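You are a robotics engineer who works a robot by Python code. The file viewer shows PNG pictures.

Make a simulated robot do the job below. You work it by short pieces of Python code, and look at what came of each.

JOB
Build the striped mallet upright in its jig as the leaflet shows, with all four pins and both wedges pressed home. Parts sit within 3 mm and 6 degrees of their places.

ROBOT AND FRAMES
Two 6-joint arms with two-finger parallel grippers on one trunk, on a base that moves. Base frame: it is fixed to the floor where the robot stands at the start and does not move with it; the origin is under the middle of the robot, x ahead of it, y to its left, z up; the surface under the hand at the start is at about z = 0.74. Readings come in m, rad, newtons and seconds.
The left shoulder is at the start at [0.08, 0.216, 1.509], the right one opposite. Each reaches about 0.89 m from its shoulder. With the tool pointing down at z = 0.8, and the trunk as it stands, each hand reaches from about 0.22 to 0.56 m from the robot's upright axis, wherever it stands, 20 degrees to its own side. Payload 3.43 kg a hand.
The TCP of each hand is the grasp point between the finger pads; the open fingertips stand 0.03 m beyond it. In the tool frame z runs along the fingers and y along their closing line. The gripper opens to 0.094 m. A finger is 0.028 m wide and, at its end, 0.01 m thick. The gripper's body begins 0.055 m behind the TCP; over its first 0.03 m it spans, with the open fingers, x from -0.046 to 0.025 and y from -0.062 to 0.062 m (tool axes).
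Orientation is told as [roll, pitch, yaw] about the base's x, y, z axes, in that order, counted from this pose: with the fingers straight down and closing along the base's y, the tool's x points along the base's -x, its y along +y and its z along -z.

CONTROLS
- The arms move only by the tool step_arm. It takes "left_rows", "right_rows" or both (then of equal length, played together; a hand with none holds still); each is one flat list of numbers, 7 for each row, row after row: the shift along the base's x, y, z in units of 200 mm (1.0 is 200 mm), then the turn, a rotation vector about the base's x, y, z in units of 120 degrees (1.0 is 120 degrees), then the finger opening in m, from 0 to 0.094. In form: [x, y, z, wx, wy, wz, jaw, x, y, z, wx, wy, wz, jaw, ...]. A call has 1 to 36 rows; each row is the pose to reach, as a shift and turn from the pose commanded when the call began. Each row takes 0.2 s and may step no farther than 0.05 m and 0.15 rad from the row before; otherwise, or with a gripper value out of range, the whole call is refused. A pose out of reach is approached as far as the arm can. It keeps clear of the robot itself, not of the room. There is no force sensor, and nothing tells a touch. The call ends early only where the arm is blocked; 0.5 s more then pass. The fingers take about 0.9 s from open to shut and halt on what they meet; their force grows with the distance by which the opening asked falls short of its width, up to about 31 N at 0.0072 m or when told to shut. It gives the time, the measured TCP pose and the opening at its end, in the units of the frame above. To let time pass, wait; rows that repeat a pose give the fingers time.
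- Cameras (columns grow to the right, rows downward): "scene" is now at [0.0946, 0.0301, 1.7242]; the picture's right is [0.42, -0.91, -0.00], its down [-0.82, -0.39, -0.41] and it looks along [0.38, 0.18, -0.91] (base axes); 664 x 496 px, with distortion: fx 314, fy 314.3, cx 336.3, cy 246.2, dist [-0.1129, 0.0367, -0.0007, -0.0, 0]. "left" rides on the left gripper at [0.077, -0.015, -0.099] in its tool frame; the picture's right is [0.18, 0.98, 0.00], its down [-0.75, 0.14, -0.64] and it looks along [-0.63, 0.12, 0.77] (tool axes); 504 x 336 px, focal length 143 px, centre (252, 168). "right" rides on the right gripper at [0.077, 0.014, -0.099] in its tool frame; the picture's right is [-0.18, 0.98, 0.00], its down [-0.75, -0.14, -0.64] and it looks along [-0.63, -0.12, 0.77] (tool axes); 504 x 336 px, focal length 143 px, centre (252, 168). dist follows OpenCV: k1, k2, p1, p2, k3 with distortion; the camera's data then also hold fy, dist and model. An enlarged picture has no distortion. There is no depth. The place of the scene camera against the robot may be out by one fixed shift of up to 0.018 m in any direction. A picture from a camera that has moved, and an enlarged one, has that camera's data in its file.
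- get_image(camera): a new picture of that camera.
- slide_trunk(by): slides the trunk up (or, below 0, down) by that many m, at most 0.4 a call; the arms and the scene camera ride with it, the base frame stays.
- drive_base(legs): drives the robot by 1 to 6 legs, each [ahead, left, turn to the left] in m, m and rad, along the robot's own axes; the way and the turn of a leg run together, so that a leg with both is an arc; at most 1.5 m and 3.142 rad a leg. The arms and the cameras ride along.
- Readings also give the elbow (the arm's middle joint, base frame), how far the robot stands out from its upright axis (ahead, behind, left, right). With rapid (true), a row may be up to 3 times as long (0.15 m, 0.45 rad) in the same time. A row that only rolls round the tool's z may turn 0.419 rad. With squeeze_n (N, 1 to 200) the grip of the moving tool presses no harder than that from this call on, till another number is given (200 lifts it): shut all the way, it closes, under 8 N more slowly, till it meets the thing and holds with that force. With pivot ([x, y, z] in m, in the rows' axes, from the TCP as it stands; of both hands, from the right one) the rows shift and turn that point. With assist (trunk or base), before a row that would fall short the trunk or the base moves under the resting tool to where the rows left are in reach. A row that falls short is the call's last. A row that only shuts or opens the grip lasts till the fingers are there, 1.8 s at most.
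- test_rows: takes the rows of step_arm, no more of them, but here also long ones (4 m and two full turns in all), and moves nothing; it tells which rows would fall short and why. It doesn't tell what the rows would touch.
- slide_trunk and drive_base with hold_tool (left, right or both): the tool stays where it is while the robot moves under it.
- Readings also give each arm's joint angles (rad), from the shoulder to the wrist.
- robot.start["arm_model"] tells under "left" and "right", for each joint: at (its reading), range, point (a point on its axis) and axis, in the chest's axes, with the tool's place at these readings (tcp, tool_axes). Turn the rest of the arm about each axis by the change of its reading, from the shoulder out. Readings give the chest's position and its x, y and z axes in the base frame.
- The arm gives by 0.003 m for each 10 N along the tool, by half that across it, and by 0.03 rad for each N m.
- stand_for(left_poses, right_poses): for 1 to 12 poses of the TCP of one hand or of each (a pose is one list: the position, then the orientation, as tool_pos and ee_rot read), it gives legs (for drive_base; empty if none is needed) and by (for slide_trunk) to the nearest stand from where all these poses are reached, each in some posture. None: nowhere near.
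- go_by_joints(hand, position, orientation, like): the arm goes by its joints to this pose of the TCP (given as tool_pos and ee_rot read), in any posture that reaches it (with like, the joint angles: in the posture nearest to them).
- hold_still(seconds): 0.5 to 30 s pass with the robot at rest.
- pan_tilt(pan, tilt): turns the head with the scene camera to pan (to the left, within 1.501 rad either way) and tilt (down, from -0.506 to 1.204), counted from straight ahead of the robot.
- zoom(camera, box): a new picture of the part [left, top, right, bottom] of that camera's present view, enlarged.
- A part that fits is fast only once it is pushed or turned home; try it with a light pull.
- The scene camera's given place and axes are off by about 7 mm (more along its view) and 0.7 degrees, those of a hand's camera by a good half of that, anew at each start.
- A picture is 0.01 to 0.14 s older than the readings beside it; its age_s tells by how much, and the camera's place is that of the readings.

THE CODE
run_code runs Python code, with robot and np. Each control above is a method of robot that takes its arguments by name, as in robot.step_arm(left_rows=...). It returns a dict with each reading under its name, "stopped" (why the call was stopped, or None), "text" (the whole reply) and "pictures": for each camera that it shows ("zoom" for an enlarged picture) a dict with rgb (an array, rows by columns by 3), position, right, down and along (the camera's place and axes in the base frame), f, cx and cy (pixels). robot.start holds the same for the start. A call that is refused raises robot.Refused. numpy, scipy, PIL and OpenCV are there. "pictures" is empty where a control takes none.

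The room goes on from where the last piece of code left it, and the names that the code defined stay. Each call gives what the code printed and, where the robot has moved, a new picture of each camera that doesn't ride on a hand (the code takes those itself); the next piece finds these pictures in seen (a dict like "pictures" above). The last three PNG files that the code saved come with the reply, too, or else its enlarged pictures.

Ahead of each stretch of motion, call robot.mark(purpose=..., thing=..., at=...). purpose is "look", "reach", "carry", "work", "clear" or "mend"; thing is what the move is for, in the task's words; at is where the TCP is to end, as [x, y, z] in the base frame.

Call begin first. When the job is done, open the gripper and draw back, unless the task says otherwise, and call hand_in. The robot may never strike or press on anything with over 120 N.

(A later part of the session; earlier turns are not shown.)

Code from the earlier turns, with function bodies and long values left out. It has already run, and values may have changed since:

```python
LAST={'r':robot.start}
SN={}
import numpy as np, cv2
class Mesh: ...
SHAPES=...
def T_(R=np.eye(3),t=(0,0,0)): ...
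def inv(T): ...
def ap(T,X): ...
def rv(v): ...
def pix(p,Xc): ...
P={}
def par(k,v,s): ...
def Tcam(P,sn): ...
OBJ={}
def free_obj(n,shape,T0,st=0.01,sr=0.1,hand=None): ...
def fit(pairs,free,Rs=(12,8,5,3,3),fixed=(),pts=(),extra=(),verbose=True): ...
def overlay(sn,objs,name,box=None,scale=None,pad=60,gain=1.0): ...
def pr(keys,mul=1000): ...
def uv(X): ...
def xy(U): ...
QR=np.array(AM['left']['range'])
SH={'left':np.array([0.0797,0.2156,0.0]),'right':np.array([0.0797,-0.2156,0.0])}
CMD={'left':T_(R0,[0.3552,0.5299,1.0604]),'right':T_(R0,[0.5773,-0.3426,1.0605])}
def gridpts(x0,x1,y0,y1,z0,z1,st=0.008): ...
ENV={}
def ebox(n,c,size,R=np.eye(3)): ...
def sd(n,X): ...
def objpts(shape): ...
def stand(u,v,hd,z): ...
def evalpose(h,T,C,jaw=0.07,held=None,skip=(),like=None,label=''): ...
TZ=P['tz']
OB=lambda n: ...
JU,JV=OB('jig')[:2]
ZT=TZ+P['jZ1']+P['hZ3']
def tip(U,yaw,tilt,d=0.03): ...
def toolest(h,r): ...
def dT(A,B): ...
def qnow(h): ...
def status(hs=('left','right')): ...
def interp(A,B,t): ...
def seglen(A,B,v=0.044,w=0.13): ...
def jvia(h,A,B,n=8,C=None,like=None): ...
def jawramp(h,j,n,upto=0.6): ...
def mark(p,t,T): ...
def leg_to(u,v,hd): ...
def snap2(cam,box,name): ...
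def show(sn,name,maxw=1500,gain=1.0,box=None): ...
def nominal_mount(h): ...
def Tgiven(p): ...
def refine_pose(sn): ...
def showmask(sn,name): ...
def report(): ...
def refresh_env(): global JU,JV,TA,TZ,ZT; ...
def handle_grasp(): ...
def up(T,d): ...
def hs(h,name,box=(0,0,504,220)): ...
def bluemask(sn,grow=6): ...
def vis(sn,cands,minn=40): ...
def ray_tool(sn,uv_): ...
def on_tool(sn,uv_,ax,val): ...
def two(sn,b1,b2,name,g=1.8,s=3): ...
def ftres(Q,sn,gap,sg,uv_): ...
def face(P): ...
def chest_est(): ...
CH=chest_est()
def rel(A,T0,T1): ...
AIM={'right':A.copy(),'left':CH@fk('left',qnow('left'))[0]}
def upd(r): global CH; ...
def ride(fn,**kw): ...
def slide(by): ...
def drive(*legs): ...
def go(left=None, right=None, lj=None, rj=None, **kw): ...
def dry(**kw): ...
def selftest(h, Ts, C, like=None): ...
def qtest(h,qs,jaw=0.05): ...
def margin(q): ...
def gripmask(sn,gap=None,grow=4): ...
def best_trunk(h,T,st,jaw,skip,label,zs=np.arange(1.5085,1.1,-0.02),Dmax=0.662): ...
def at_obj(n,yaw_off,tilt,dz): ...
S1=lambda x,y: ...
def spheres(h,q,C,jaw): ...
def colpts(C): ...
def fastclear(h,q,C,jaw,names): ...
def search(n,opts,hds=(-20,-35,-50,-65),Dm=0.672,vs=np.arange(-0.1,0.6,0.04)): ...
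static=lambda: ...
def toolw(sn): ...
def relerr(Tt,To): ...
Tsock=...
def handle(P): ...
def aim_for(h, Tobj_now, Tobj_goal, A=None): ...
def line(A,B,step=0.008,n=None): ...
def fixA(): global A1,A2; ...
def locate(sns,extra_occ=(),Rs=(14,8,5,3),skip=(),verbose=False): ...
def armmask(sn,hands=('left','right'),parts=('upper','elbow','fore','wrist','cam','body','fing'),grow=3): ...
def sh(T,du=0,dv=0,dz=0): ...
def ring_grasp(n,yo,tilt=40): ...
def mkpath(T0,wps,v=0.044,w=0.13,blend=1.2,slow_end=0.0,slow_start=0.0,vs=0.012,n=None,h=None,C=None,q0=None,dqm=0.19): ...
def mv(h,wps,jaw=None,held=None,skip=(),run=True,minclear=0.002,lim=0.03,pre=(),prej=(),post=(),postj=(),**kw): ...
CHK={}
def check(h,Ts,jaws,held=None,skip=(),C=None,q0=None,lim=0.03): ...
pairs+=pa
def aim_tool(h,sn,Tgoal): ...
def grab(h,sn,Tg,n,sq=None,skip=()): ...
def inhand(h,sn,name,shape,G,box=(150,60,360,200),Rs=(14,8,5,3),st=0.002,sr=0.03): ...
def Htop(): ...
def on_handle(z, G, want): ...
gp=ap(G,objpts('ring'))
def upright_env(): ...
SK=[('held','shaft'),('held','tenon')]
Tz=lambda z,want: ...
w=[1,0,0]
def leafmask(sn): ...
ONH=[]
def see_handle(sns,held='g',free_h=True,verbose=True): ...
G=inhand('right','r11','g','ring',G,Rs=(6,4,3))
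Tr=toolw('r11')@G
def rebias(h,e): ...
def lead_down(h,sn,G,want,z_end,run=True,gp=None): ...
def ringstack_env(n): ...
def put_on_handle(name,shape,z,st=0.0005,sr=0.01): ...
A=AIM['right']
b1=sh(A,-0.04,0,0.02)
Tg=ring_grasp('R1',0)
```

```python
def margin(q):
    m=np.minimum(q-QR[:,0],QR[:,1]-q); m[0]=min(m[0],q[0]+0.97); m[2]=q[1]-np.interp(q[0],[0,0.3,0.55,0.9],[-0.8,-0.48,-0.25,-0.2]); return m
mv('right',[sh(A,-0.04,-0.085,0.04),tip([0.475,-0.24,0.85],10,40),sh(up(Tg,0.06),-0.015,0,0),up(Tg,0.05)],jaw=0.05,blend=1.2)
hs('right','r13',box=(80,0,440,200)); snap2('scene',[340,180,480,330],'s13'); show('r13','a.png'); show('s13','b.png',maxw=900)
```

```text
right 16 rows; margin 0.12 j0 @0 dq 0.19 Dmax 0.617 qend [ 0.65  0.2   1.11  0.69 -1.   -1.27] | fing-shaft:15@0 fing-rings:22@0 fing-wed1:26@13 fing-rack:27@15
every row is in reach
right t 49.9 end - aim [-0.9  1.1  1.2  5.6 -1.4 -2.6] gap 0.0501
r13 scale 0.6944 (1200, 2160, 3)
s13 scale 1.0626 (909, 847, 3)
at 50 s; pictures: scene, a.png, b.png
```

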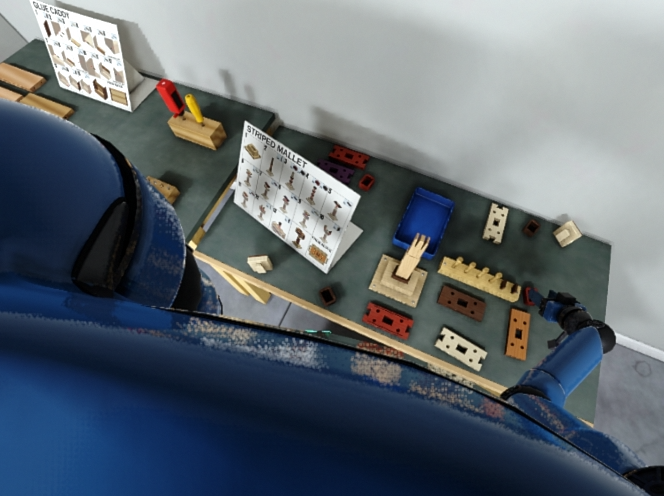

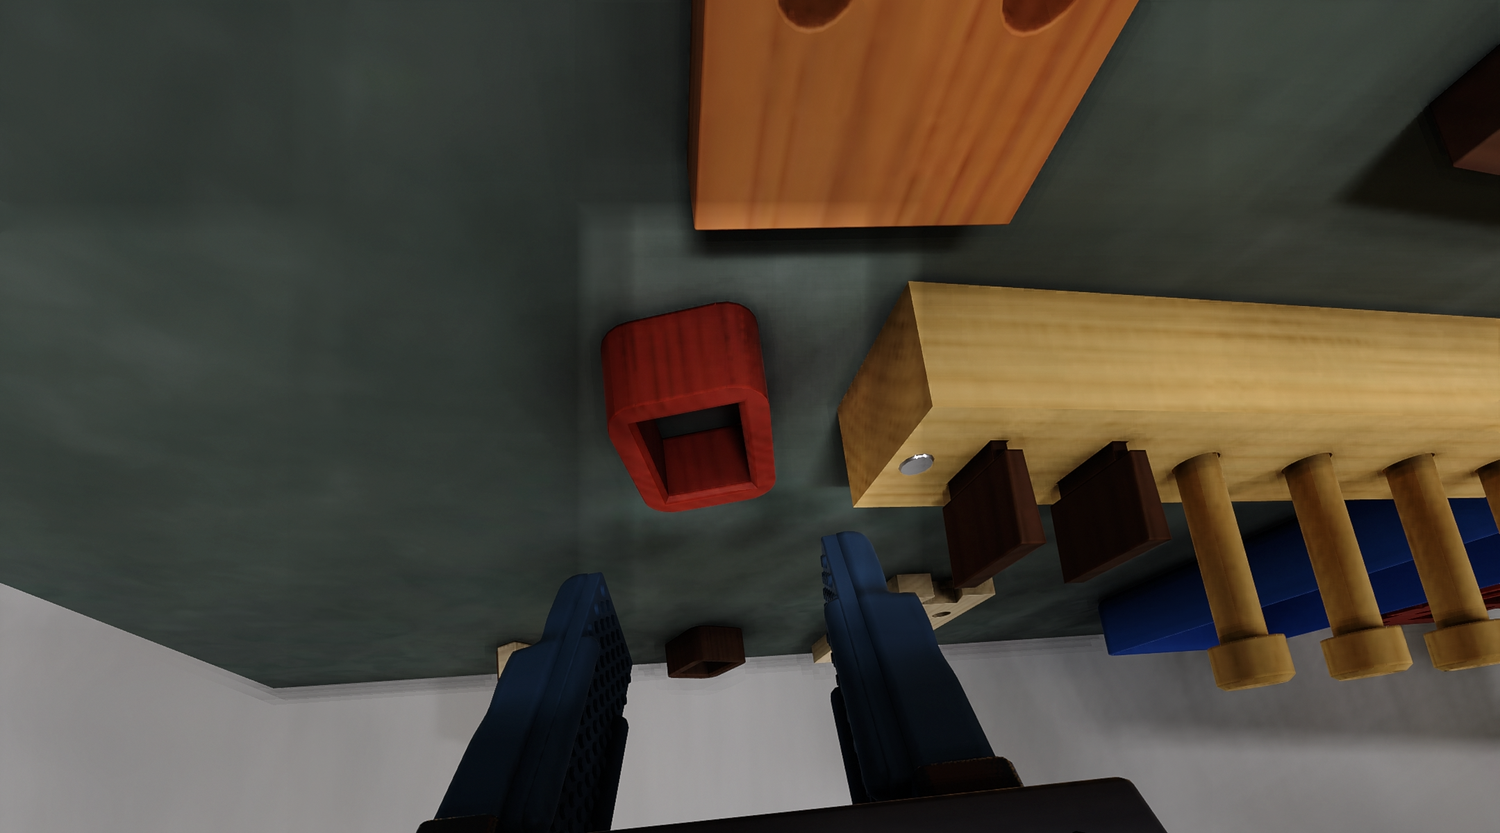

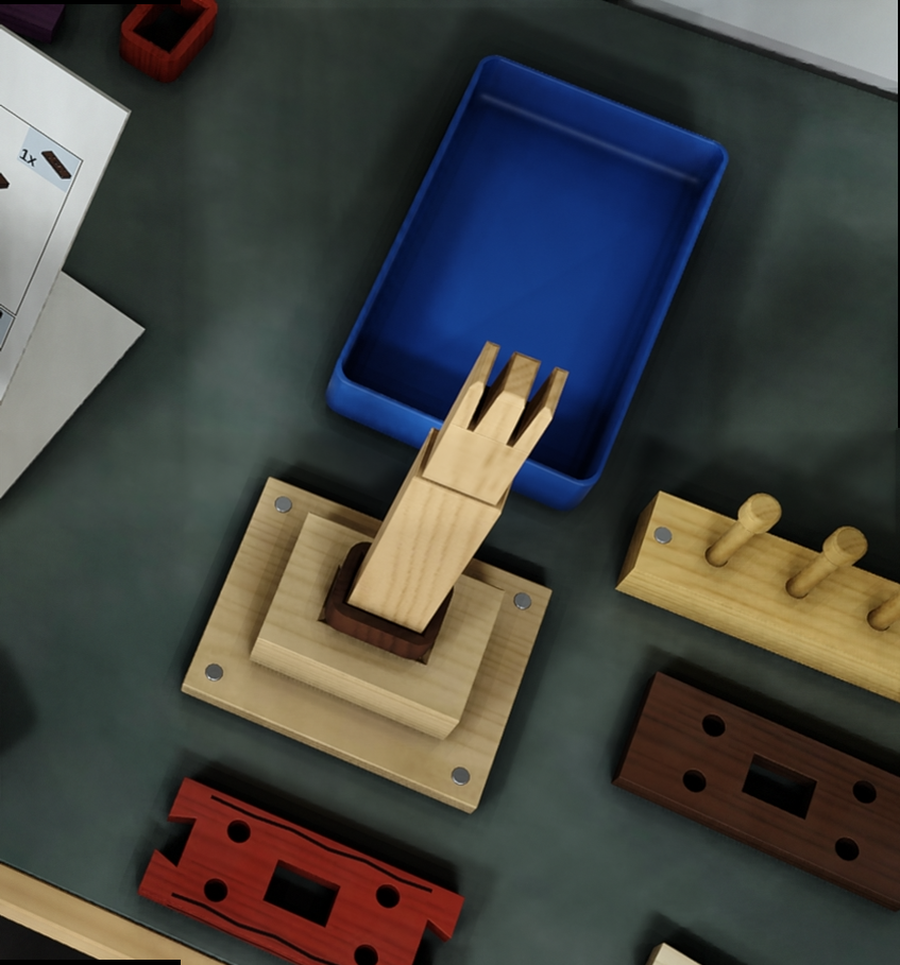

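```python
put_on_handle('ring1','ring',0.041,st=[.0005,.0005,.002])
see_handle(['s13'],held=None); print(relerr(OBJ['H']['T'](P),OBJ['ring1']['T'](P)))
pa=locate(['r13'],skip=['pRed','pPur','R2','F2','D1']); fit([('r13','R1')],lambda k:k.startswith('R1.'),Rs=(4,3),fixed=[a for a in pairs if a[1]=='R1'])
Tg=ring_grasp('R1',0); print(dT(toolw('r13'),AIM['right']))
G=grab('right','r13',Tg,'R1')
w=[0,1,0]; mark('carry','first red ring',Tz(0.063,w))
slide(0.06)
G=inhand('right','r14','g','ring',G); gp=ap(G,objpts('ring')); upright_env()
Tov=Tz(P['hZ3']+0.010,w)
mv('right',[sh(AIM['right'],0,0,0.08),sh(interp(AIM['right'],Tov,0.55),0,0,0.12),sh(Tov,0,-0.04,0.035),up(Tov,0.02),Tz(P['hZ2']+0.010,w)],held=gp,skip=SK,slow_end=0.10,vs=0.02,blend=0.8,run=False);
```

```text
s13 jit [ 0.9441 -1.9944  1.0964  0.2909  0.1006  0.0017] n 1187
s13/H:226,0.27 s13/ring1:98,0.22
handle (array([ 0.21, -0.04,  0.73]), array([0.24, 0.  , 0.09])) top uv [0.4336 0.0655 1.0527]
(array([ 0.39, -0.01, 42.6 ]), array([ 0.26,  0.28, -0.27]))
r13 jit [-0.3981 -0.0092 -0.6746 -0.034   0.1189  0.8416] n 1465
r13/R1:336,0.30
[-1.   0.7  1.5  6.2 -1.3 -3. ]
right 5 rows; margin 0.45 j2 @0 dq 0.11 Dmax 0.657 qend [ 0.65  0.3   0.79  0.8  -0.83 -1.47] | fing-table:3@4 fing-rack:9@4 fing-pOr:17@4 cam-pOr:27@3 fing-wed1:29@1
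every row is in reach
right t 52.2 end - aim [-0.1  1.7  1.1 -1.  -2.2 -5.2] gap 0.0383
r14/g:201,0.18
in hand (array([-0.38, -0.03, -0.12]), array([ 0.22,  0.01, -0.01]))
right 20 rows; margin 0.06 j5 @13 dq 0.19 Dmax 0.650 qend [-0.14  0.    1.75  0.69 -1.63 -1.36] | fing-tenon:9@18 fing-shaft:15@19 body-tenon:30@19
every row is in reach
at 54 s; pictures: scene, 637_zoom.png, 638_zoom.png, 639_zoom.png
```

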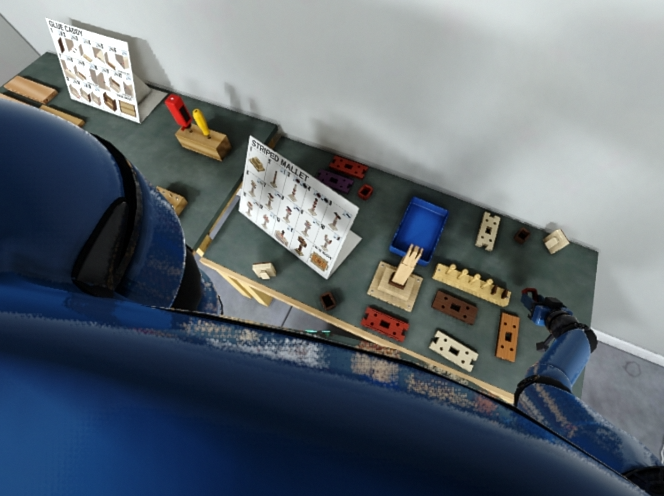

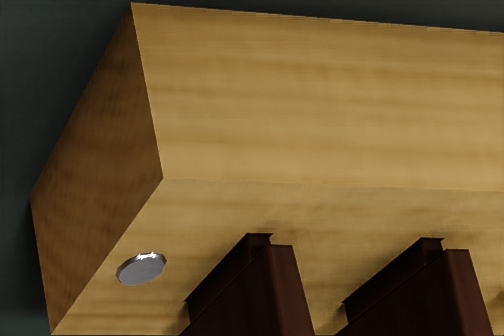

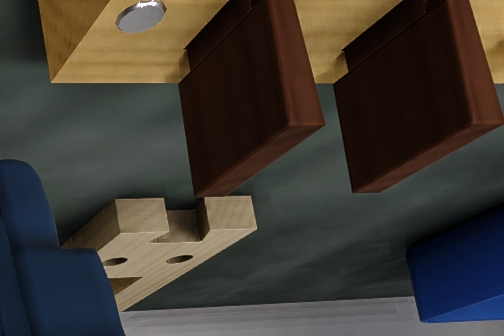

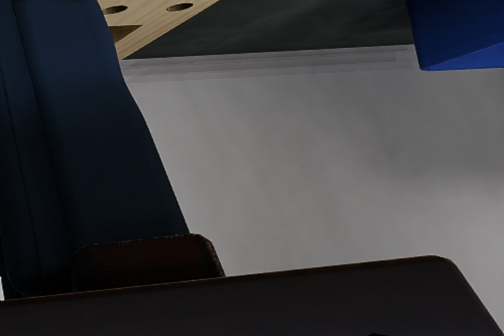

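```python
mv('right',[sh(AIM['right'],0,0,0.08),sh(interp(AIM['right'],Tov,0.55),0,0,0.12),sh(Tov,0,-0.04,0.035),up(Tov,0.02),Tz(P['hZ2']+0.010,w)],held=gp,skip=SK,slow_end=0.10,vs=0.02,blend=0.8)
hs('right','r15',box=(100,0,420,200)); snap2('scene',[340,200,470,330],'s15')
see_handle(['r15','s15']); G=inhand('right','r15','g','ring',G,Rs=(6,4,3))
print(relerr(on_handle(P['hZ2'],G,w),toolw('r15')@G), dT(toolw('r15'),AIM['right']),relerr(OBJ['H']['T'](P),OBJ['ring1']['T'](P)))
overlay('r15',['g','H','ring1'],'a.png',gain=1.5); show('s15','b.png',maxw=700)
```

```text
right 20 rows; margin 0.06 j5 @13 dq 0.19 Dmax 0.650 qend [-0.14  0.    1.75  0.69 -1.63 -1.36] | fing-tenon:9@18 fing-shaft:15@19 body-tenon:30@19
every row is in reach
right t 58.1 end - aim [-1.1 -0.3 -1.6  5.5 -2.  -3.1] gap 0.0383
r15 jit [-0.043  -0.7184 -0.312   0.2586  0.8841  0.6568] n 1067
s15 jit [ 0.9207 -2.0952  1.3536  0.3011 -0.0189 -0.2199] n 786
r15/H:234,0.70 r15/ring1:127,0.27 s15/H:110,0.39 s15/ring1:97,0.23
handle (array([0.11, 0.14, 0.6 ]), array([ 0.14, -0.  , -1.42])) top uv [0.4329 0.0654 1.0525]
r15/g:59,0.11
in hand (array([-0.46, -0.06,  0.22]), array([-0.05,  0.01,  0.05]))
(array([-0.99,  0.25,  8.31]), array([-0.1 , -0.22,  1.44])) [-0.7 -1.1 -2.1  4.8 -1.2 -1.9] (array([ 0.59, -0.33, 42.32]), array([0.41, 0.17, 1.4 ]))
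r15 box [652, 0, 1090, 1200] scale 0.917
s15 scale 0.8906 (785, 786, 3)
at 58 s; pictures: scene, a.png, b.png
```

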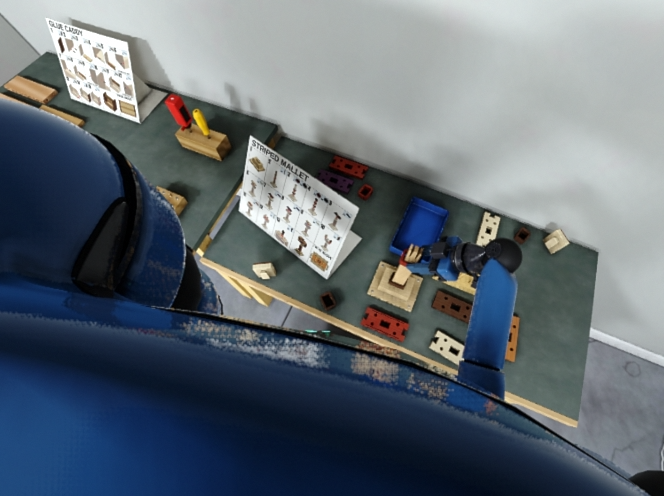

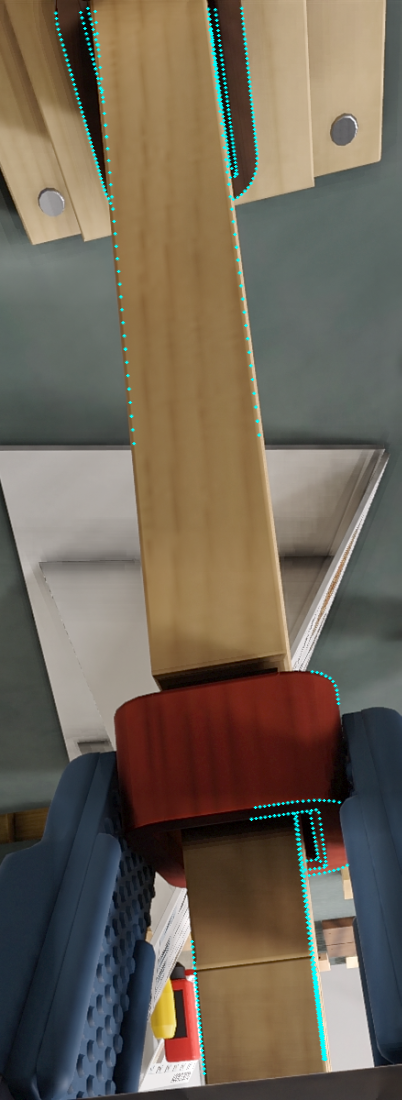

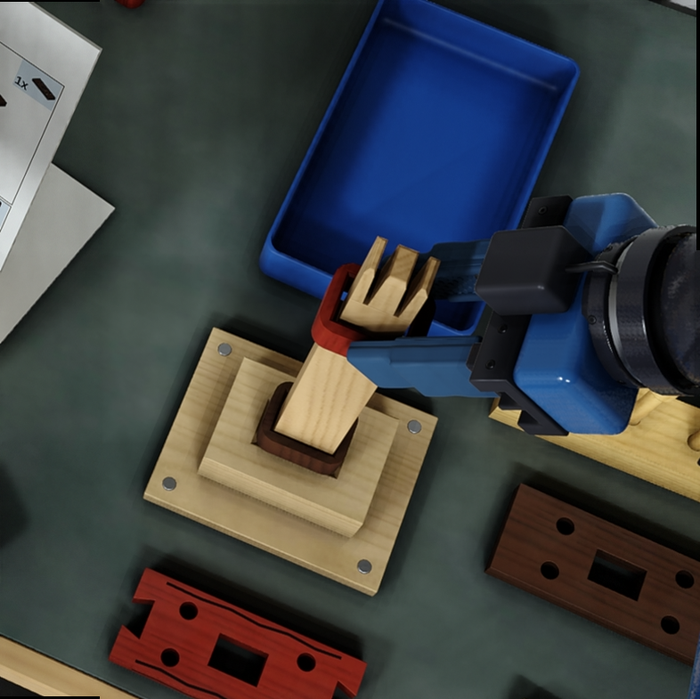

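```python
def leafshape(P):
    m=Mesh(); T,h_=ENV['leaf']; X=ap(T,[[sx*h_[0],sy*h_[1],0] for sx,sy in[(1,1),(-1,1),(-1,-1),(1,-1)]]); m.loop(X); m.cap(X)
    X2=np.r_[xy([[0.40,0.27,TZ],[0.553,0.232,TZ]]),xy([[0.47,0.25,TZ+0.17]])]; m.loop(X2); m.cap(X2); return m.done()
SHAPES['leaf']=(leafshape,'z'); OBJ['leaf']=dict(shape='leaf',keys=[],hand=None,T=lambda P:np.eye(4))
def see_handle(sns,held='g',free_h=True,verbose=True,also=()):
    for sn in sns:
        if SN[sn]['cam']=='scene': SN[sn].pop('mask',None); armmask(sn)
        else: gripmask(sn)
    pa=locate(sns,['H','leaf']+ONH+([held] if held else []))
    pb=[(sn,o) for sn in sns for o in['H']+ONH]
    fit(pb,lambda k:k.split('.')[0] in sns or k in also or (free_h and k.split('.')[0] in ['H']+ONH),Rs=(10,6,4,3),fixed=pa,verbose=verbose)
    print('handle',relerr(Tsock,OBJ['H']['T'](P)),'top uv',uv(Htop()[:3,3])); return pa,pb
free_obj('H','handle',up(Tsock,0.0007),[0.0003,0.0003,0.0003],[0.005,0.005,0.005]); par('hT',0.024,0.0005); par('hTw',0.020,0.0005)
pa,pb=see_handle(['r15','s15'],also=['hT','hTw']); pr(['hT','hTw'])
G=inhand('right','r15','g','ring',G,Rs=(6,4,3))
print(relerr(on_handle(P['hZ2'],G,w),toolw('r15')@G),relerr(OBJ['H']['T'](P),OBJ['ring1']['T'](P)))
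overlay('r15',['g','H','ring1'],'a.png',gain=1.5,box=(700,650,1150,1200));
```

```text
r15 jit [-0.0365 -0.7136 -0.3087  0.275   0.8803  0.6427] n 1065
s15 jit [ 0.9249 -2.1017  1.3598  0.2904 -0.0218 -0.2319] n 777
r15/H:340,0.53 r15/ring1:97,0.33 s15/H:106,0.24 s15/ring1:97,0.21
handle (array([0.23, 0.12, 0.99]), array([ 0.11,  0.04, -0.51])) top uv [0.4328 0.0657 1.0529]
hT=24.32(0.12) hTw=19.79(0.10)
r15/g:129,0.14
in hand (array([ 0.35,  0.11, -0.11]), array([ 0.08, -0.03,  0.07]))
(array([-1.  ,  0.22,  7.77]), array([ 0.02, -0.31,  0.61])) (array([ 0.42, -0.34, 41.89]), array([0.41, 0.17, 0.51]))
r15 box [700, 650, 1150, 1200] scale 2.000
at 58 s; pictures: a.png
```

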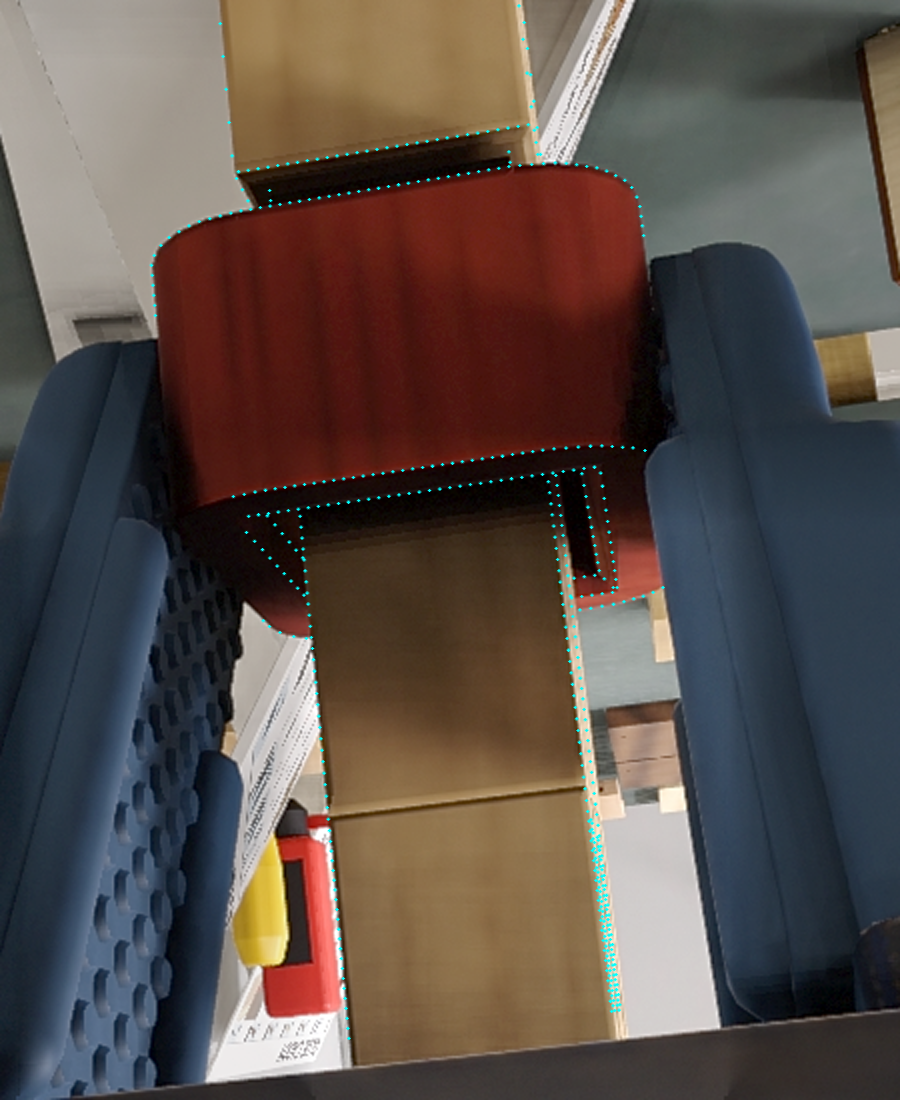

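```python
for k,v in dict(hT=24,hTb=24,hTw=20,hS=36.1,hTl=30.1).items(): par(k,v/1000,0.0002)
free_obj('H','handle',up(Tsock,0.0007),[0.0003,0.0003,0.0003],[0.005,0.005,0.003])
pa,pb=see_handle(['r15','s15'],verbose=False); print(relerr(on_handle(P['hZ2'],G,w),toolw('r15')@G))
upright_env(); SK=[('held','shaft'),('held','tenon'),('held','rings')]
lead_down('right','r15',G,w,0.0640,gp=gp)
hs('right','r16',box=(140,60,380,200)); show('r16','a.png',gain=1.3,maxw=1100)
```

```text
r15 jit [-0.0352 -0.7129 -0.3082  0.2762  0.8769  0.6424] n 1065
s15 jit [ 0.9244 -2.0996  1.3592  0.2925 -0.0208 -0.2334] n 779
handle (array([ 0.23, -0.05,  0.93]), array([0.05, 0.06, 0.  ])) top uv [0.4326 0.0658 1.0529]
(array([-1.1 ,  0.16,  7.83]), array([ 0.08, -0.33,  0.1 ]))
right 14 rows; margin 0.39 j5 @0 dq 0.12 Dmax 0.614 qend [-0.14  0.09  1.13  0.74 -1.22 -1.7 ] | fing-shaft:6@13 body-shaft:7@13 fing-rings:7@13 fing-tenon:8@2 body-tenon:10@7
every row is in reach
right t 61.2 end - aim [-0.4  1.2 -0.5 -2.6  3.1 -0.6] gap 0.0383
r16 scale 0.7639 (840, 1440, 3)
at 61 s; pictures: scene, a.png
```

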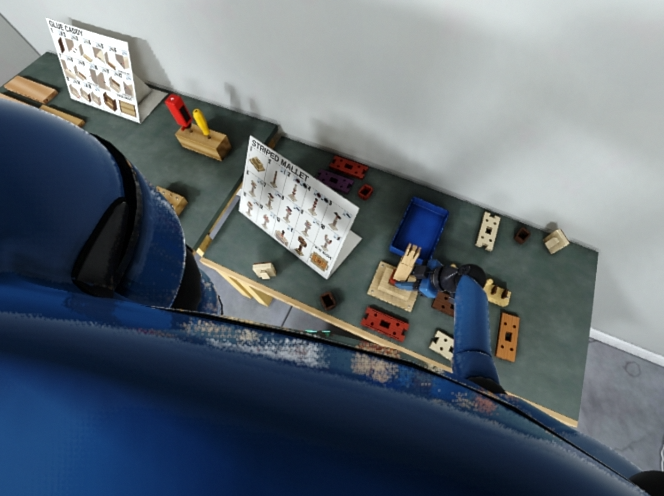

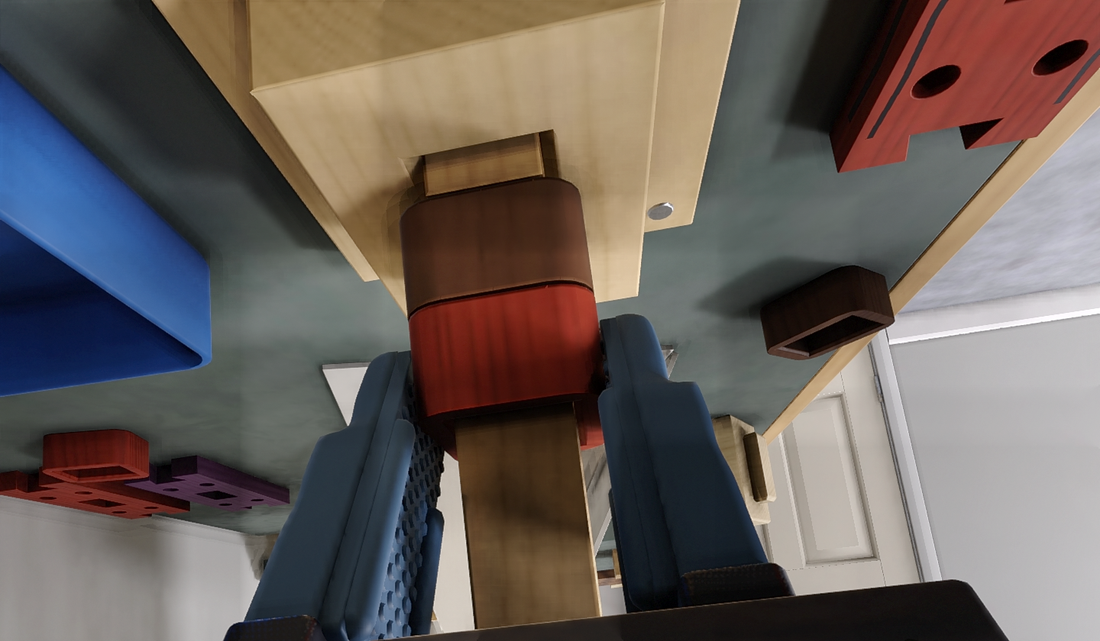

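```python
put_on_handle('ring2','ring',0.063,st=[.0005,.0005,.002])
see_handle(['r16'],held=None); print([relerr(OBJ['H']['T'](P),OBJ[o]['T'](P)) for o in ONH])
A=AIM['right']; b1=sh(A,0,-0.05,0.025); ringstack_env(2)
mark('clear','first red ring',b1)
mv('right',[b1],pre=[A],prej=[0.054])
Tg=ring_grasp('D3',0); dz=-0.28; evalpose('right',Tg,up(CH,dz),0.054,skip=['D3'])
mark('reach','second dark ring',Tg)
Tpre=up(Tg,0.055-dz)
mv('right',[sh(A,0.01,-0.09,0.12),interp(sh(A,0,-0.1,0.2),Tpre,0.5),Tpre],blend=2)
slide(dz)
hs('right','r17',box=(80,0,440,200)); show('r17','a.png')
```

```text
r16 jit [ 0.5418 -0.7459 -0.1952 -0.2571  1.1693 -0.3336] n 1171
r16/H:111,0.67 r16/ring1:104,0.36 r16/ring2:87,0.59
handle (array([0.39, 0.01, 0.78]), array([ 0.03,  0.59, -0.26])) top uv [0.4325 0.0687 1.0527]
[(array([-0.38, -0.21, 42.68]), array([0.01, 0.59, 0.36])), (array([ 0.6 , -0.27, 64.35]), array([ 0.11, -1.24,  0.22]))]
right 5 rows; margin 0.63 j5 @4 dq 0.06 Dmax 0.614 qend [-0.    0.05  1.27  0.71 -1.38 -1.74] | fing-rings:6@0 body-shaft:7@0 fing-shaft:14@0
every row is in reach
right t 63.0 end - aim [-1.4  0.7  0.4 -2.3  3.3 -1.2] gap 0.054
 q [ 0.18  0.68  0.88 -0.15 -0.88  0.24] D 0.647 margin 0.84(j3) fing-table:4 fing-pW2:38 cam-table:39 fing-F1:40
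right 19 rows; margin 0.36 j5 @3 dq 0.15 Dmax 0.624 qend [ 0.18  0.67  1.07 -0.13 -1.05  0.21] | 
every row is in reach
right t 67.3 end - aim [-0.7  2.4 -0.4  1.2 -3.2 -1.1] gap 0.054
r17 scale 0.6944 (1200, 2160, 3)
at 71 s; pictures: scene, a.png
```

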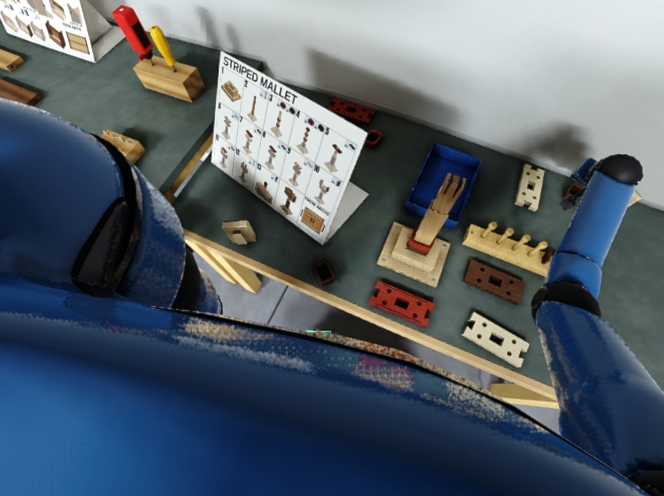

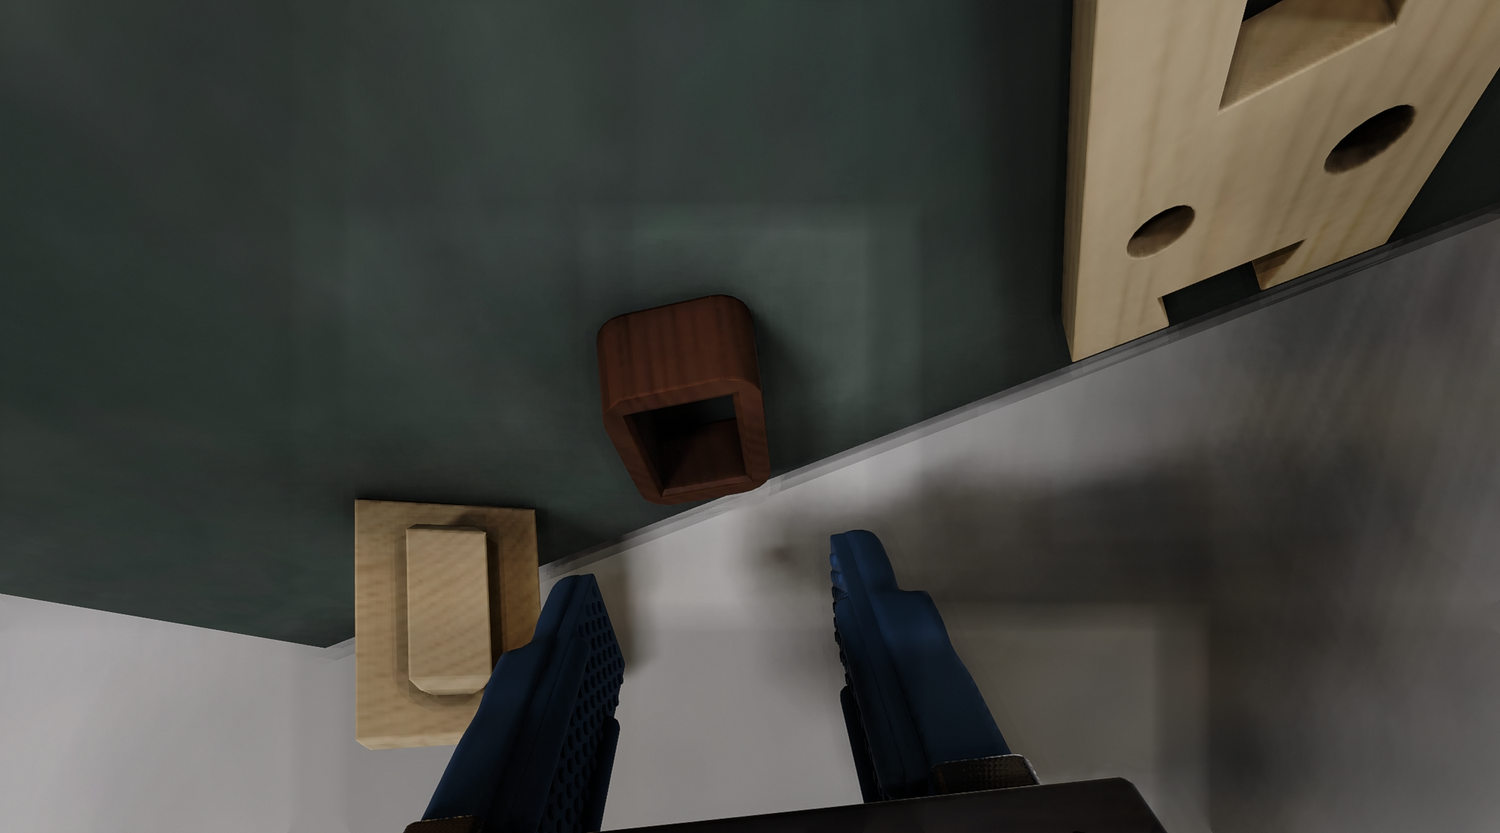

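```python
snap2('scene',[370,160,500,300],'s17'); free_obj('H','handle',up(Tsock,0.0007),[0.0003,0.0003,0.0003],[0.005,0.005,0.003]); see_handle(['s17'],held=None); upright_env()
pa=locate(['r17'],skip=['pRed','pPur','R2','F2','D1','F1']); pairs+=[('r17','D3'),('r17','pW2')]
fit([('r17','D3'),('r17','pW2')],lambda k:k.split('.')[0] in('D3','pW2','r17'),Rs=(4,3),fixed=[a for a in pairs if a[1] in('D3','pW2') and a[0]!='r17'])
Tg=ring_grasp('D3',0); print(dT(toolw('r17'),AIM['right']))
G=grab('right','r17',Tg,'D3')
w=[0,1,0]; mark('carry','second dark ring',Tz(0.086,w))
slide(0.28)
G=inhand('right','r18','g','ring',G); gp=ap(G,objpts('ring'))
Tov=Tz(P['hZ3']+0.010,w)
mv('right',[sh(interp(AIM['right'],Tov,0.55),0,-0.02,0.035),sh(Tov,0.01,-0.04,0.035),up(Tov,0.02),Tz(P['hZ2']+0.010,w)],held=gp,skip=SK,slow_end=0.10,vs=0.02,blend=0.8)
hs('right','r19',box=(100,0,420,200)); snap2('scene',[340,200,470,330],'s19')
see_handle(['r19','s19']); G=inhand('right','r19','g','ring',G,Rs=(6,4,3))
print(relerr(on_handle(P['hZ2'],G,w),toolw('r19')@G), dT(toolw('r19'),AIM['right']))
overlay('r19',['g','H'],'a.png',gain=1.5,box=(700,650,1150,1200));
```

```text
s17 jit [ 1.0189 -1.9716  1.3218  0.2724 -0.1017 -0.0095] n 911
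s17/H:344,0.21 s17/ring1:48,0.20 s17/ring2:123,0.19
handle (array([0.04, 0.01, 0.71]), array([0.07, 0.01, 0.  ])) top uv [0.4327 0.0653 1.0526]
r17 jit [ 0.5345  0.6375  0.2852 -0.3214 -0.0803  0.1942] n 633
r17/D3:300,0.26 r17/pW2:333,0.21
[-0.8  2.6  1.7  0.9 -3.5 -0.3]
right 5 rows; margin 0.85 j3 @4 dq 0.07 Dmax 0.647 qend [ 0.18  0.68  0.88 -0.15 -0.88  0.23] | fing-table:3@4
every row is in reach
right t 73.4 end - aim [-1.5  3.3 -0.2 -0.7 -5.  -0.2] gap 0.0378
r18/g:184,0.18
in hand (array([0.57, 0.07, 0.3 ]), array([0.12, 0.26, 0.7 ]))
right 22 rows; margin 0.08 j5 @15 dq 0.17 Dmax 0.640 qend [-0.13 -0.    1.75  0.7  -1.62 -1.35] | fing-tenon:9@20 fing-shaft:14@21
every row is in reach
right t 82.1 end - aim [-0.3  3.3  0.3  3.6  2.7 -1.8] gap 0.0382
r19 jit [-0.0584 -0.9709  0.0431 -0.2308  0.4013  0.7442] n 1012
s19 jit [ 0.96   -2.0853  1.4246  0.2867 -0.0276 -0.21  ] n 780
r19/H:336,0.24 r19/ring2:210,0.32 s19/H:98,0.13 s19/ring1:46,0.16 s19/ring2:100,0.23
handle (array([0.03, 0.17, 0.82]), array([0.05, 0.05, 0.01])) top uv [0.4324 0.0656 1.0528]
r19/g:114,0.20
in hand (array([ 0.01, -0.01, -0.09]), array([ 0.03,  0.06, -0.12]))
(array([ 2.94, -1.08,  8.65]), array([ 0.19, -0.25, -0.21])) [-0.1  3.1 -1.3  3.6  3.9 -1.5]
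r19 box [700, 650, 1150, 1200] scale 2.000
at 82 s; pictures: scene, a.png
```

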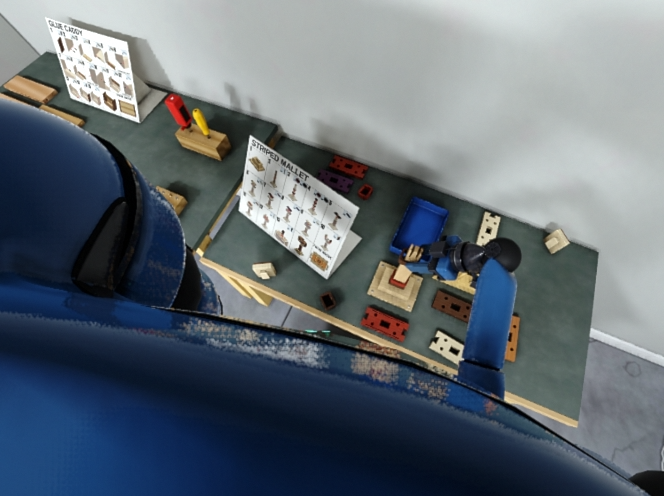

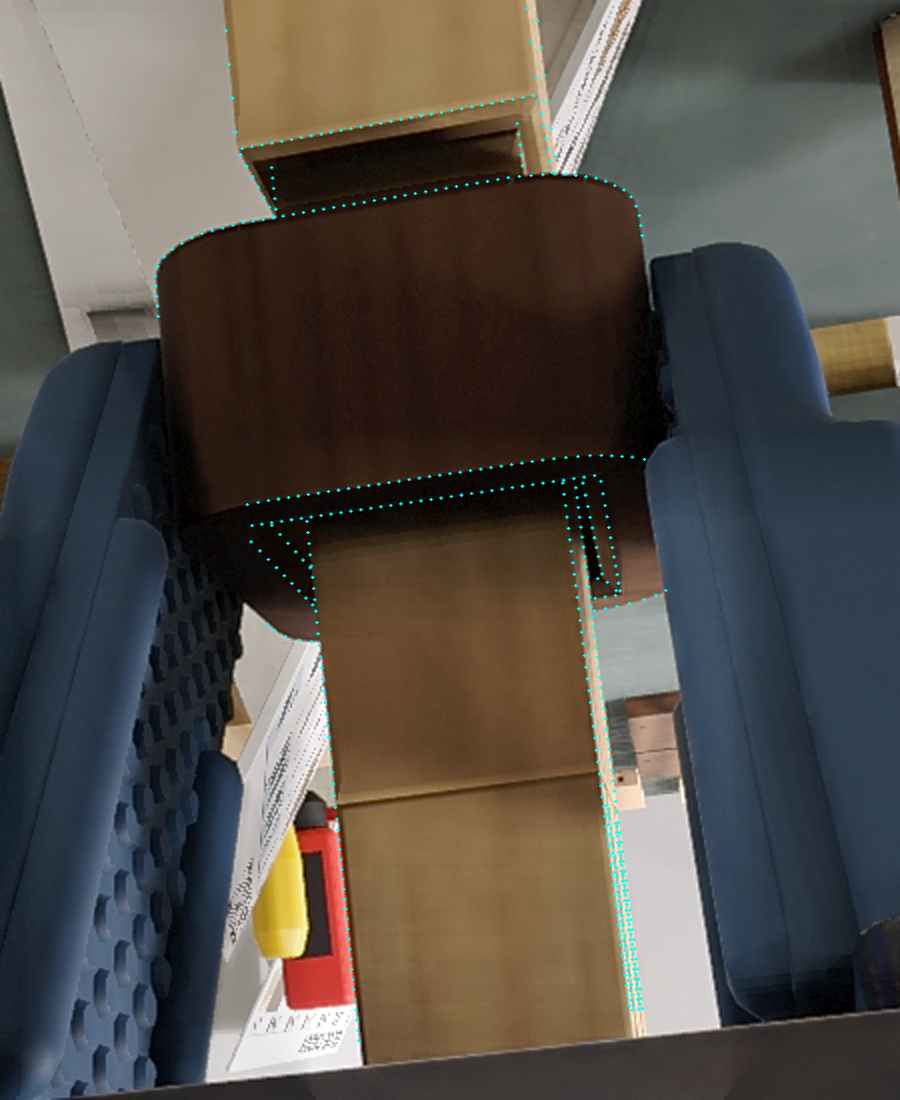

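```python
def ride(fn,**kw):
    r=upd(fn(**kw))
    for h in AIM: AIM[h]=CMD[h].copy()
    return r
rebias('right',[-0.6,2.6,-0.3,1,1,-1])
lead_down('right','r19',G,w,0.0868,gp=gp)
hs('right','r20',box=(140,40,380,200)); show('r20','a.png',gain=1.3,maxw=900)
ringstack_env(3)
def stB(hd,vsh,gapu=0.03):
    u0=0.26-gapu-colpts(stand(0,0,hd,0))[:,0].max(); v0=vsh-uv(ap(stand(0,0,hd,0),SH['left']))[1]; return (round(u0,3),round(v0,3),hd)
def plate_grasp(n,yo,tilt):
    o=OB(n); yaw=(o[2]+yo+180)%360-180; off=0.006*np.sign(tilt)*min(1,abs(tilt)/20)
    return tip([o[0]+off*np.cos(np.radians(yaw)),o[1]+off*np.sin(np.radians(yaw)),TZ+0.0028+0.014*np.sin(np.radians(abs(tilt)))],yaw,tilt)
def bt(h,T,st,jaw,skip,label): return best_trunk(h,T,st,jaw,skip,label,zs=np.arange(1.5085,1.1,-0.005),Dmax=0.673)
for st in[stB(-50,0.30),stB(-50,0.36),stB(-60,0.30)]:
    print(st,'right shoulder',uv(ap(stand(*st,1.5),SH['right'])))
    bt('left',ring_grasp('R2',90,35),st,0.06,['R2'],'R2 90 35'); bt('left',ring_grasp('R2',0,20),st,0.05,['R2'],'R2 0 20');bt('left',ring_grasp('R2',0,-20),st,0.05,['R2'],'R2 0 -20')
    for n in['pRed','pPur']: bt('left',plate_grasp(n,0,20),st,0.066,[n,'R2'],n)
    for n in['pDark','pW1']: bt('right',plate_grasp(n,0,25),st,0.07,[n],n)
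    C=stand(*st,1.5085)
    evalpose('left',tip([JU,JV,ZT+.025],-90,20),C,0.058,label='  place L 20'); evalpose('left',tip([JU,JV,ZT+.035],0,35),C,0.05,label='  ring L +u 35')
    evalpose('right',tip([JU,JV,ZT+.025],90,25),C,0.058,label='  place R 25'); evalpose('right',tip([JU,JV,ZT+.035],0,35),C,0.05,label='  ring R +u 35')
bt('right',ring_grasp('D1',90,35),(0,0.077,-0.35),0.062,['D1'],'D1 from here')
```

```text
right 13 rows; margin 0.40 j5 @0 dq 0.11 Dmax 0.595 qend [-0.13  0.06  1.25  0.73 -1.28 -1.64] | fing-rings:6@12 fing-shaft:6@8 fing-tenon:8@1 body-shaft:10@10 body-tenon:12@7
every row is in reach
right t 85.2 end - aim [-0.   1.2 -0.3 -1.2 -0.1 -3.3] gap 0.0382
r20 scale 0.6250 (960, 1440, 3)
(np.float64(0.066), np.float64(0.222), -50) right shoulder [-0.0479  0.0224  1.5   ]
  R2 90 35 z=1.45 q [ 0.54  0.42  0.61 -0.66 -1.2   1.98] D 0.671 margin 0.57(j3) fing-table:4 cam-bin:4 elbow-leaf:9 fore-leaf:16
  R2 0 20 z=1.51 q [ 0.9   0.18  0.87  0.12 -0.71 -0.32] D 0.648 margin 0.38(j2) cam-leafback:-15 fore-leaf:-11 fing-table:4 fing-pPur:15
  R2 0 -20 z=1.40 q [ 0.82  0.6   0.59 -0.06 -1.54 -0.15] D 0.672 margin 0.47(j5) fing-table:4 fing-pPur:21 wrist-wall:23 fore-wall:25
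  pRed z=1.39 q [ 0.91  0.62  0.6  -0.37 -1.22  1.67] D 0.672 margin 0.56(j3) fing-table:3 fing-wall:5 body-wall:9 fing-pPur:9
  pPur z=1.47 q [ 0.97  0.45  0.59 -0.41 -1.04  1.68] D 0.672 margin 0.55(j3) fing-table:3 fing-pRed:9 elbow-leaf:29 fore-leaf:29
  pDark z=1.35 q [-0.39  0.67  0.61  0.39 -1.49 -2.09] D 0.671 margin 0.52(j5) fing-table:3 fing-rack:17 fing-pin2:29 fing-pin1:31
  pW1 z=1.46 q [-0.18  0.46  0.58  0.38 -1.3  -2.28] D 0.673 margin 0.55(j3) fing-table:3
  place L 20 q [ 0.07 -0.29  2.46  0.25 -1.9  -0.66] D 0.301 margin 0.11(j3) fing-tenon:27
  ring L +u 35 q [-0.63 -0.26  2.37 -0.67 -1.97  1.19] D 0.328 margin 0.04(j5) fing-tenon:28
  place R 25 q [-0.76  0.41  1.59  0.48 -2.01 -1.48] D 0.530 margin 0.00(j5) fing-tenon:26
  ring R +u 35 q [-1.    0.05  2.05 -0.07 -1.5   0.11] D 0.417 margin -0.03(j0) fing-tenon:28
(np.float64(0.066), np.float64(0.282), -50) right shoulder [-0.0479  0.0824  1.5   ]
  R2 90 35 z=1.43 q [ 0.42  0.47  0.6  -0.62 -1.3   2.05] D 0.671 margin 0.57(j3) elbow-leaf:-2 fing-table:4 cam-bin:4 fore-leaf:6
  R2 0 20 z=1.51 q [ 0.73  0.2   0.85  0.04 -0.7  -0.1 ] D 0.650 margin 0.42(j2) cam-leafback:-15 fore-leaf:-12 fing-table:4 fing-pPur:15
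  R2 0 -20 z=1.39 q [ 0.71  0.61  0.61 -0.02 -1.57 -0.05] D 0.671 margin 0.44(j5) fing-table:4 fing-pPur:21 wrist-wall:23 fore-wall:25
  pRed z=1.39 q [ 0.79  0.62  0.58 -0.37 -1.26  1.77] D 0.673 margin 0.55(j3) fing-table:3 fing-wall:5 body-wall:9 fing-pPur:9
  pPur z=1.47 q [ 0.84  0.43  0.61 -0.4  -1.09  1.8 ] D 0.671 margin 0.57(j3) fing-table:3 fing-pRed:9 fore-leaf:25 elbow-leaf:26
  pDark z=1.30 q [-0.3   0.76  0.6   0.37 -1.59 -2.15] D 0.671 margin 0.42(j5) fing-table:3 fing-rack:17 fing-pin2:29 fing-pin1:31
  pW1 z=1.42 q [-0.08  0.54  0.59  0.35 -1.41 -2.32] D 0.672 margin 0.55(j3) fing-table:3
  place L 20 q [-0.09 -0.16  2.34  0.21 -1.89 -0.52] D 0.335 margin 0.12(j5) fing-tenon:27
  ring L +u 35 q [-0.65 -0.09  2.21 -0.68 -1.99  1.19] D 0.373 margin 0.02(j5) fing-tenon:28
  place R 25 q [-0.63  0.44  1.54  0.48 -2.04 -1.6 ] D 0.540 margin -0.03(j5) fing-tenon:26
  ring R +u 35 q [-0.82  0.05  2.06  0.03 -1.5  -0.04] D 0.415 margin 0.15(j0) fing-tenon:28
(np.float64(0.065), np.float64(0.261), -60) right shoulder [-0.0819  0.0842  1.5   ]
  R2 90 35 z=1.46 q [ 0.71  0.42  0.58 -0.67 -1.17  2.01] D 0.673 margin 0.54(j3) fing-table:4 cam-bin:4 elbow-leaf:16 fore-leaf:23
  R2 0 20 z=1.51 q [ 1.07  0.15  0.91  0.12 -0.73 -0.32] D 0.643 margin 0.35(j2) cam-leafback:-15 fore-leaf:-13 fing-table:4 fing-pPur:15
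  R2 0 -20 z=1.41 q [ 0.99  0.58  0.6  -0.06 -1.52 -0.15] D 0.672 margin 0.49(j5) fing-table:4 fing-pPur:21 wrist-wall:23 fore-wall:25
  pRed z=1.40 q [ 1.08  0.59  0.61 -0.37 -1.21  1.67] D 0.671 margin 0.57(j3) fing-table:3 fing-wall:5 body-wall:9 fing-pPur:9
  pPur z=1.48 q [ 1.15  0.42  0.62 -0.41 -1.04  1.68] D 0.670 margin 0.59(j3) fing-table:3 fing-pRed:9 elbow-leaf:28 fore-leaf:29
  pDark z=1.25 q [-0.5   0.85  0.59  0.38 -1.66 -2.09] D 0.672 margin 0.34(j5) fing-table:3 fing-rack:17 fing-pin2:29 fing-pin1:31
  pW1 z=1.39 q [-0.3   0.59  0.6   0.36 -1.46 -2.26] D 0.672 margin 0.55(j5) fing-table:3
  place L 20 q [ 0.22 -0.31  2.47  0.25 -1.89 -0.63] D 0.296 margin 0.09(j3) fing-tenon:27
  ring L +u 35 q [-0.5  -0.26  2.37 -0.68 -1.99  1.22] D 0.328 margin 0.02(j5) fing-tenon:28
  place R 25 q [-0.82  0.53  1.39  0.47 -1.98 -1.62] D 0.571 margin 0.02(j5) fing-tenon:26
  ring R +u 35 q [-1.    0.14  1.95  0.03 -1.48 -0.04] D 0.443 margin -0.03(j0) fing-tenon:28
  D1 from here z=1.45 q [-0.75  0.42  0.62  0.66 -1.2  -1.98] D 0.670 margin 0.22(j0) cam-jig:3 fing-table:4 fing-leaf:20 cam-rings:31
at 85 s; pictures: scene, a.png
```

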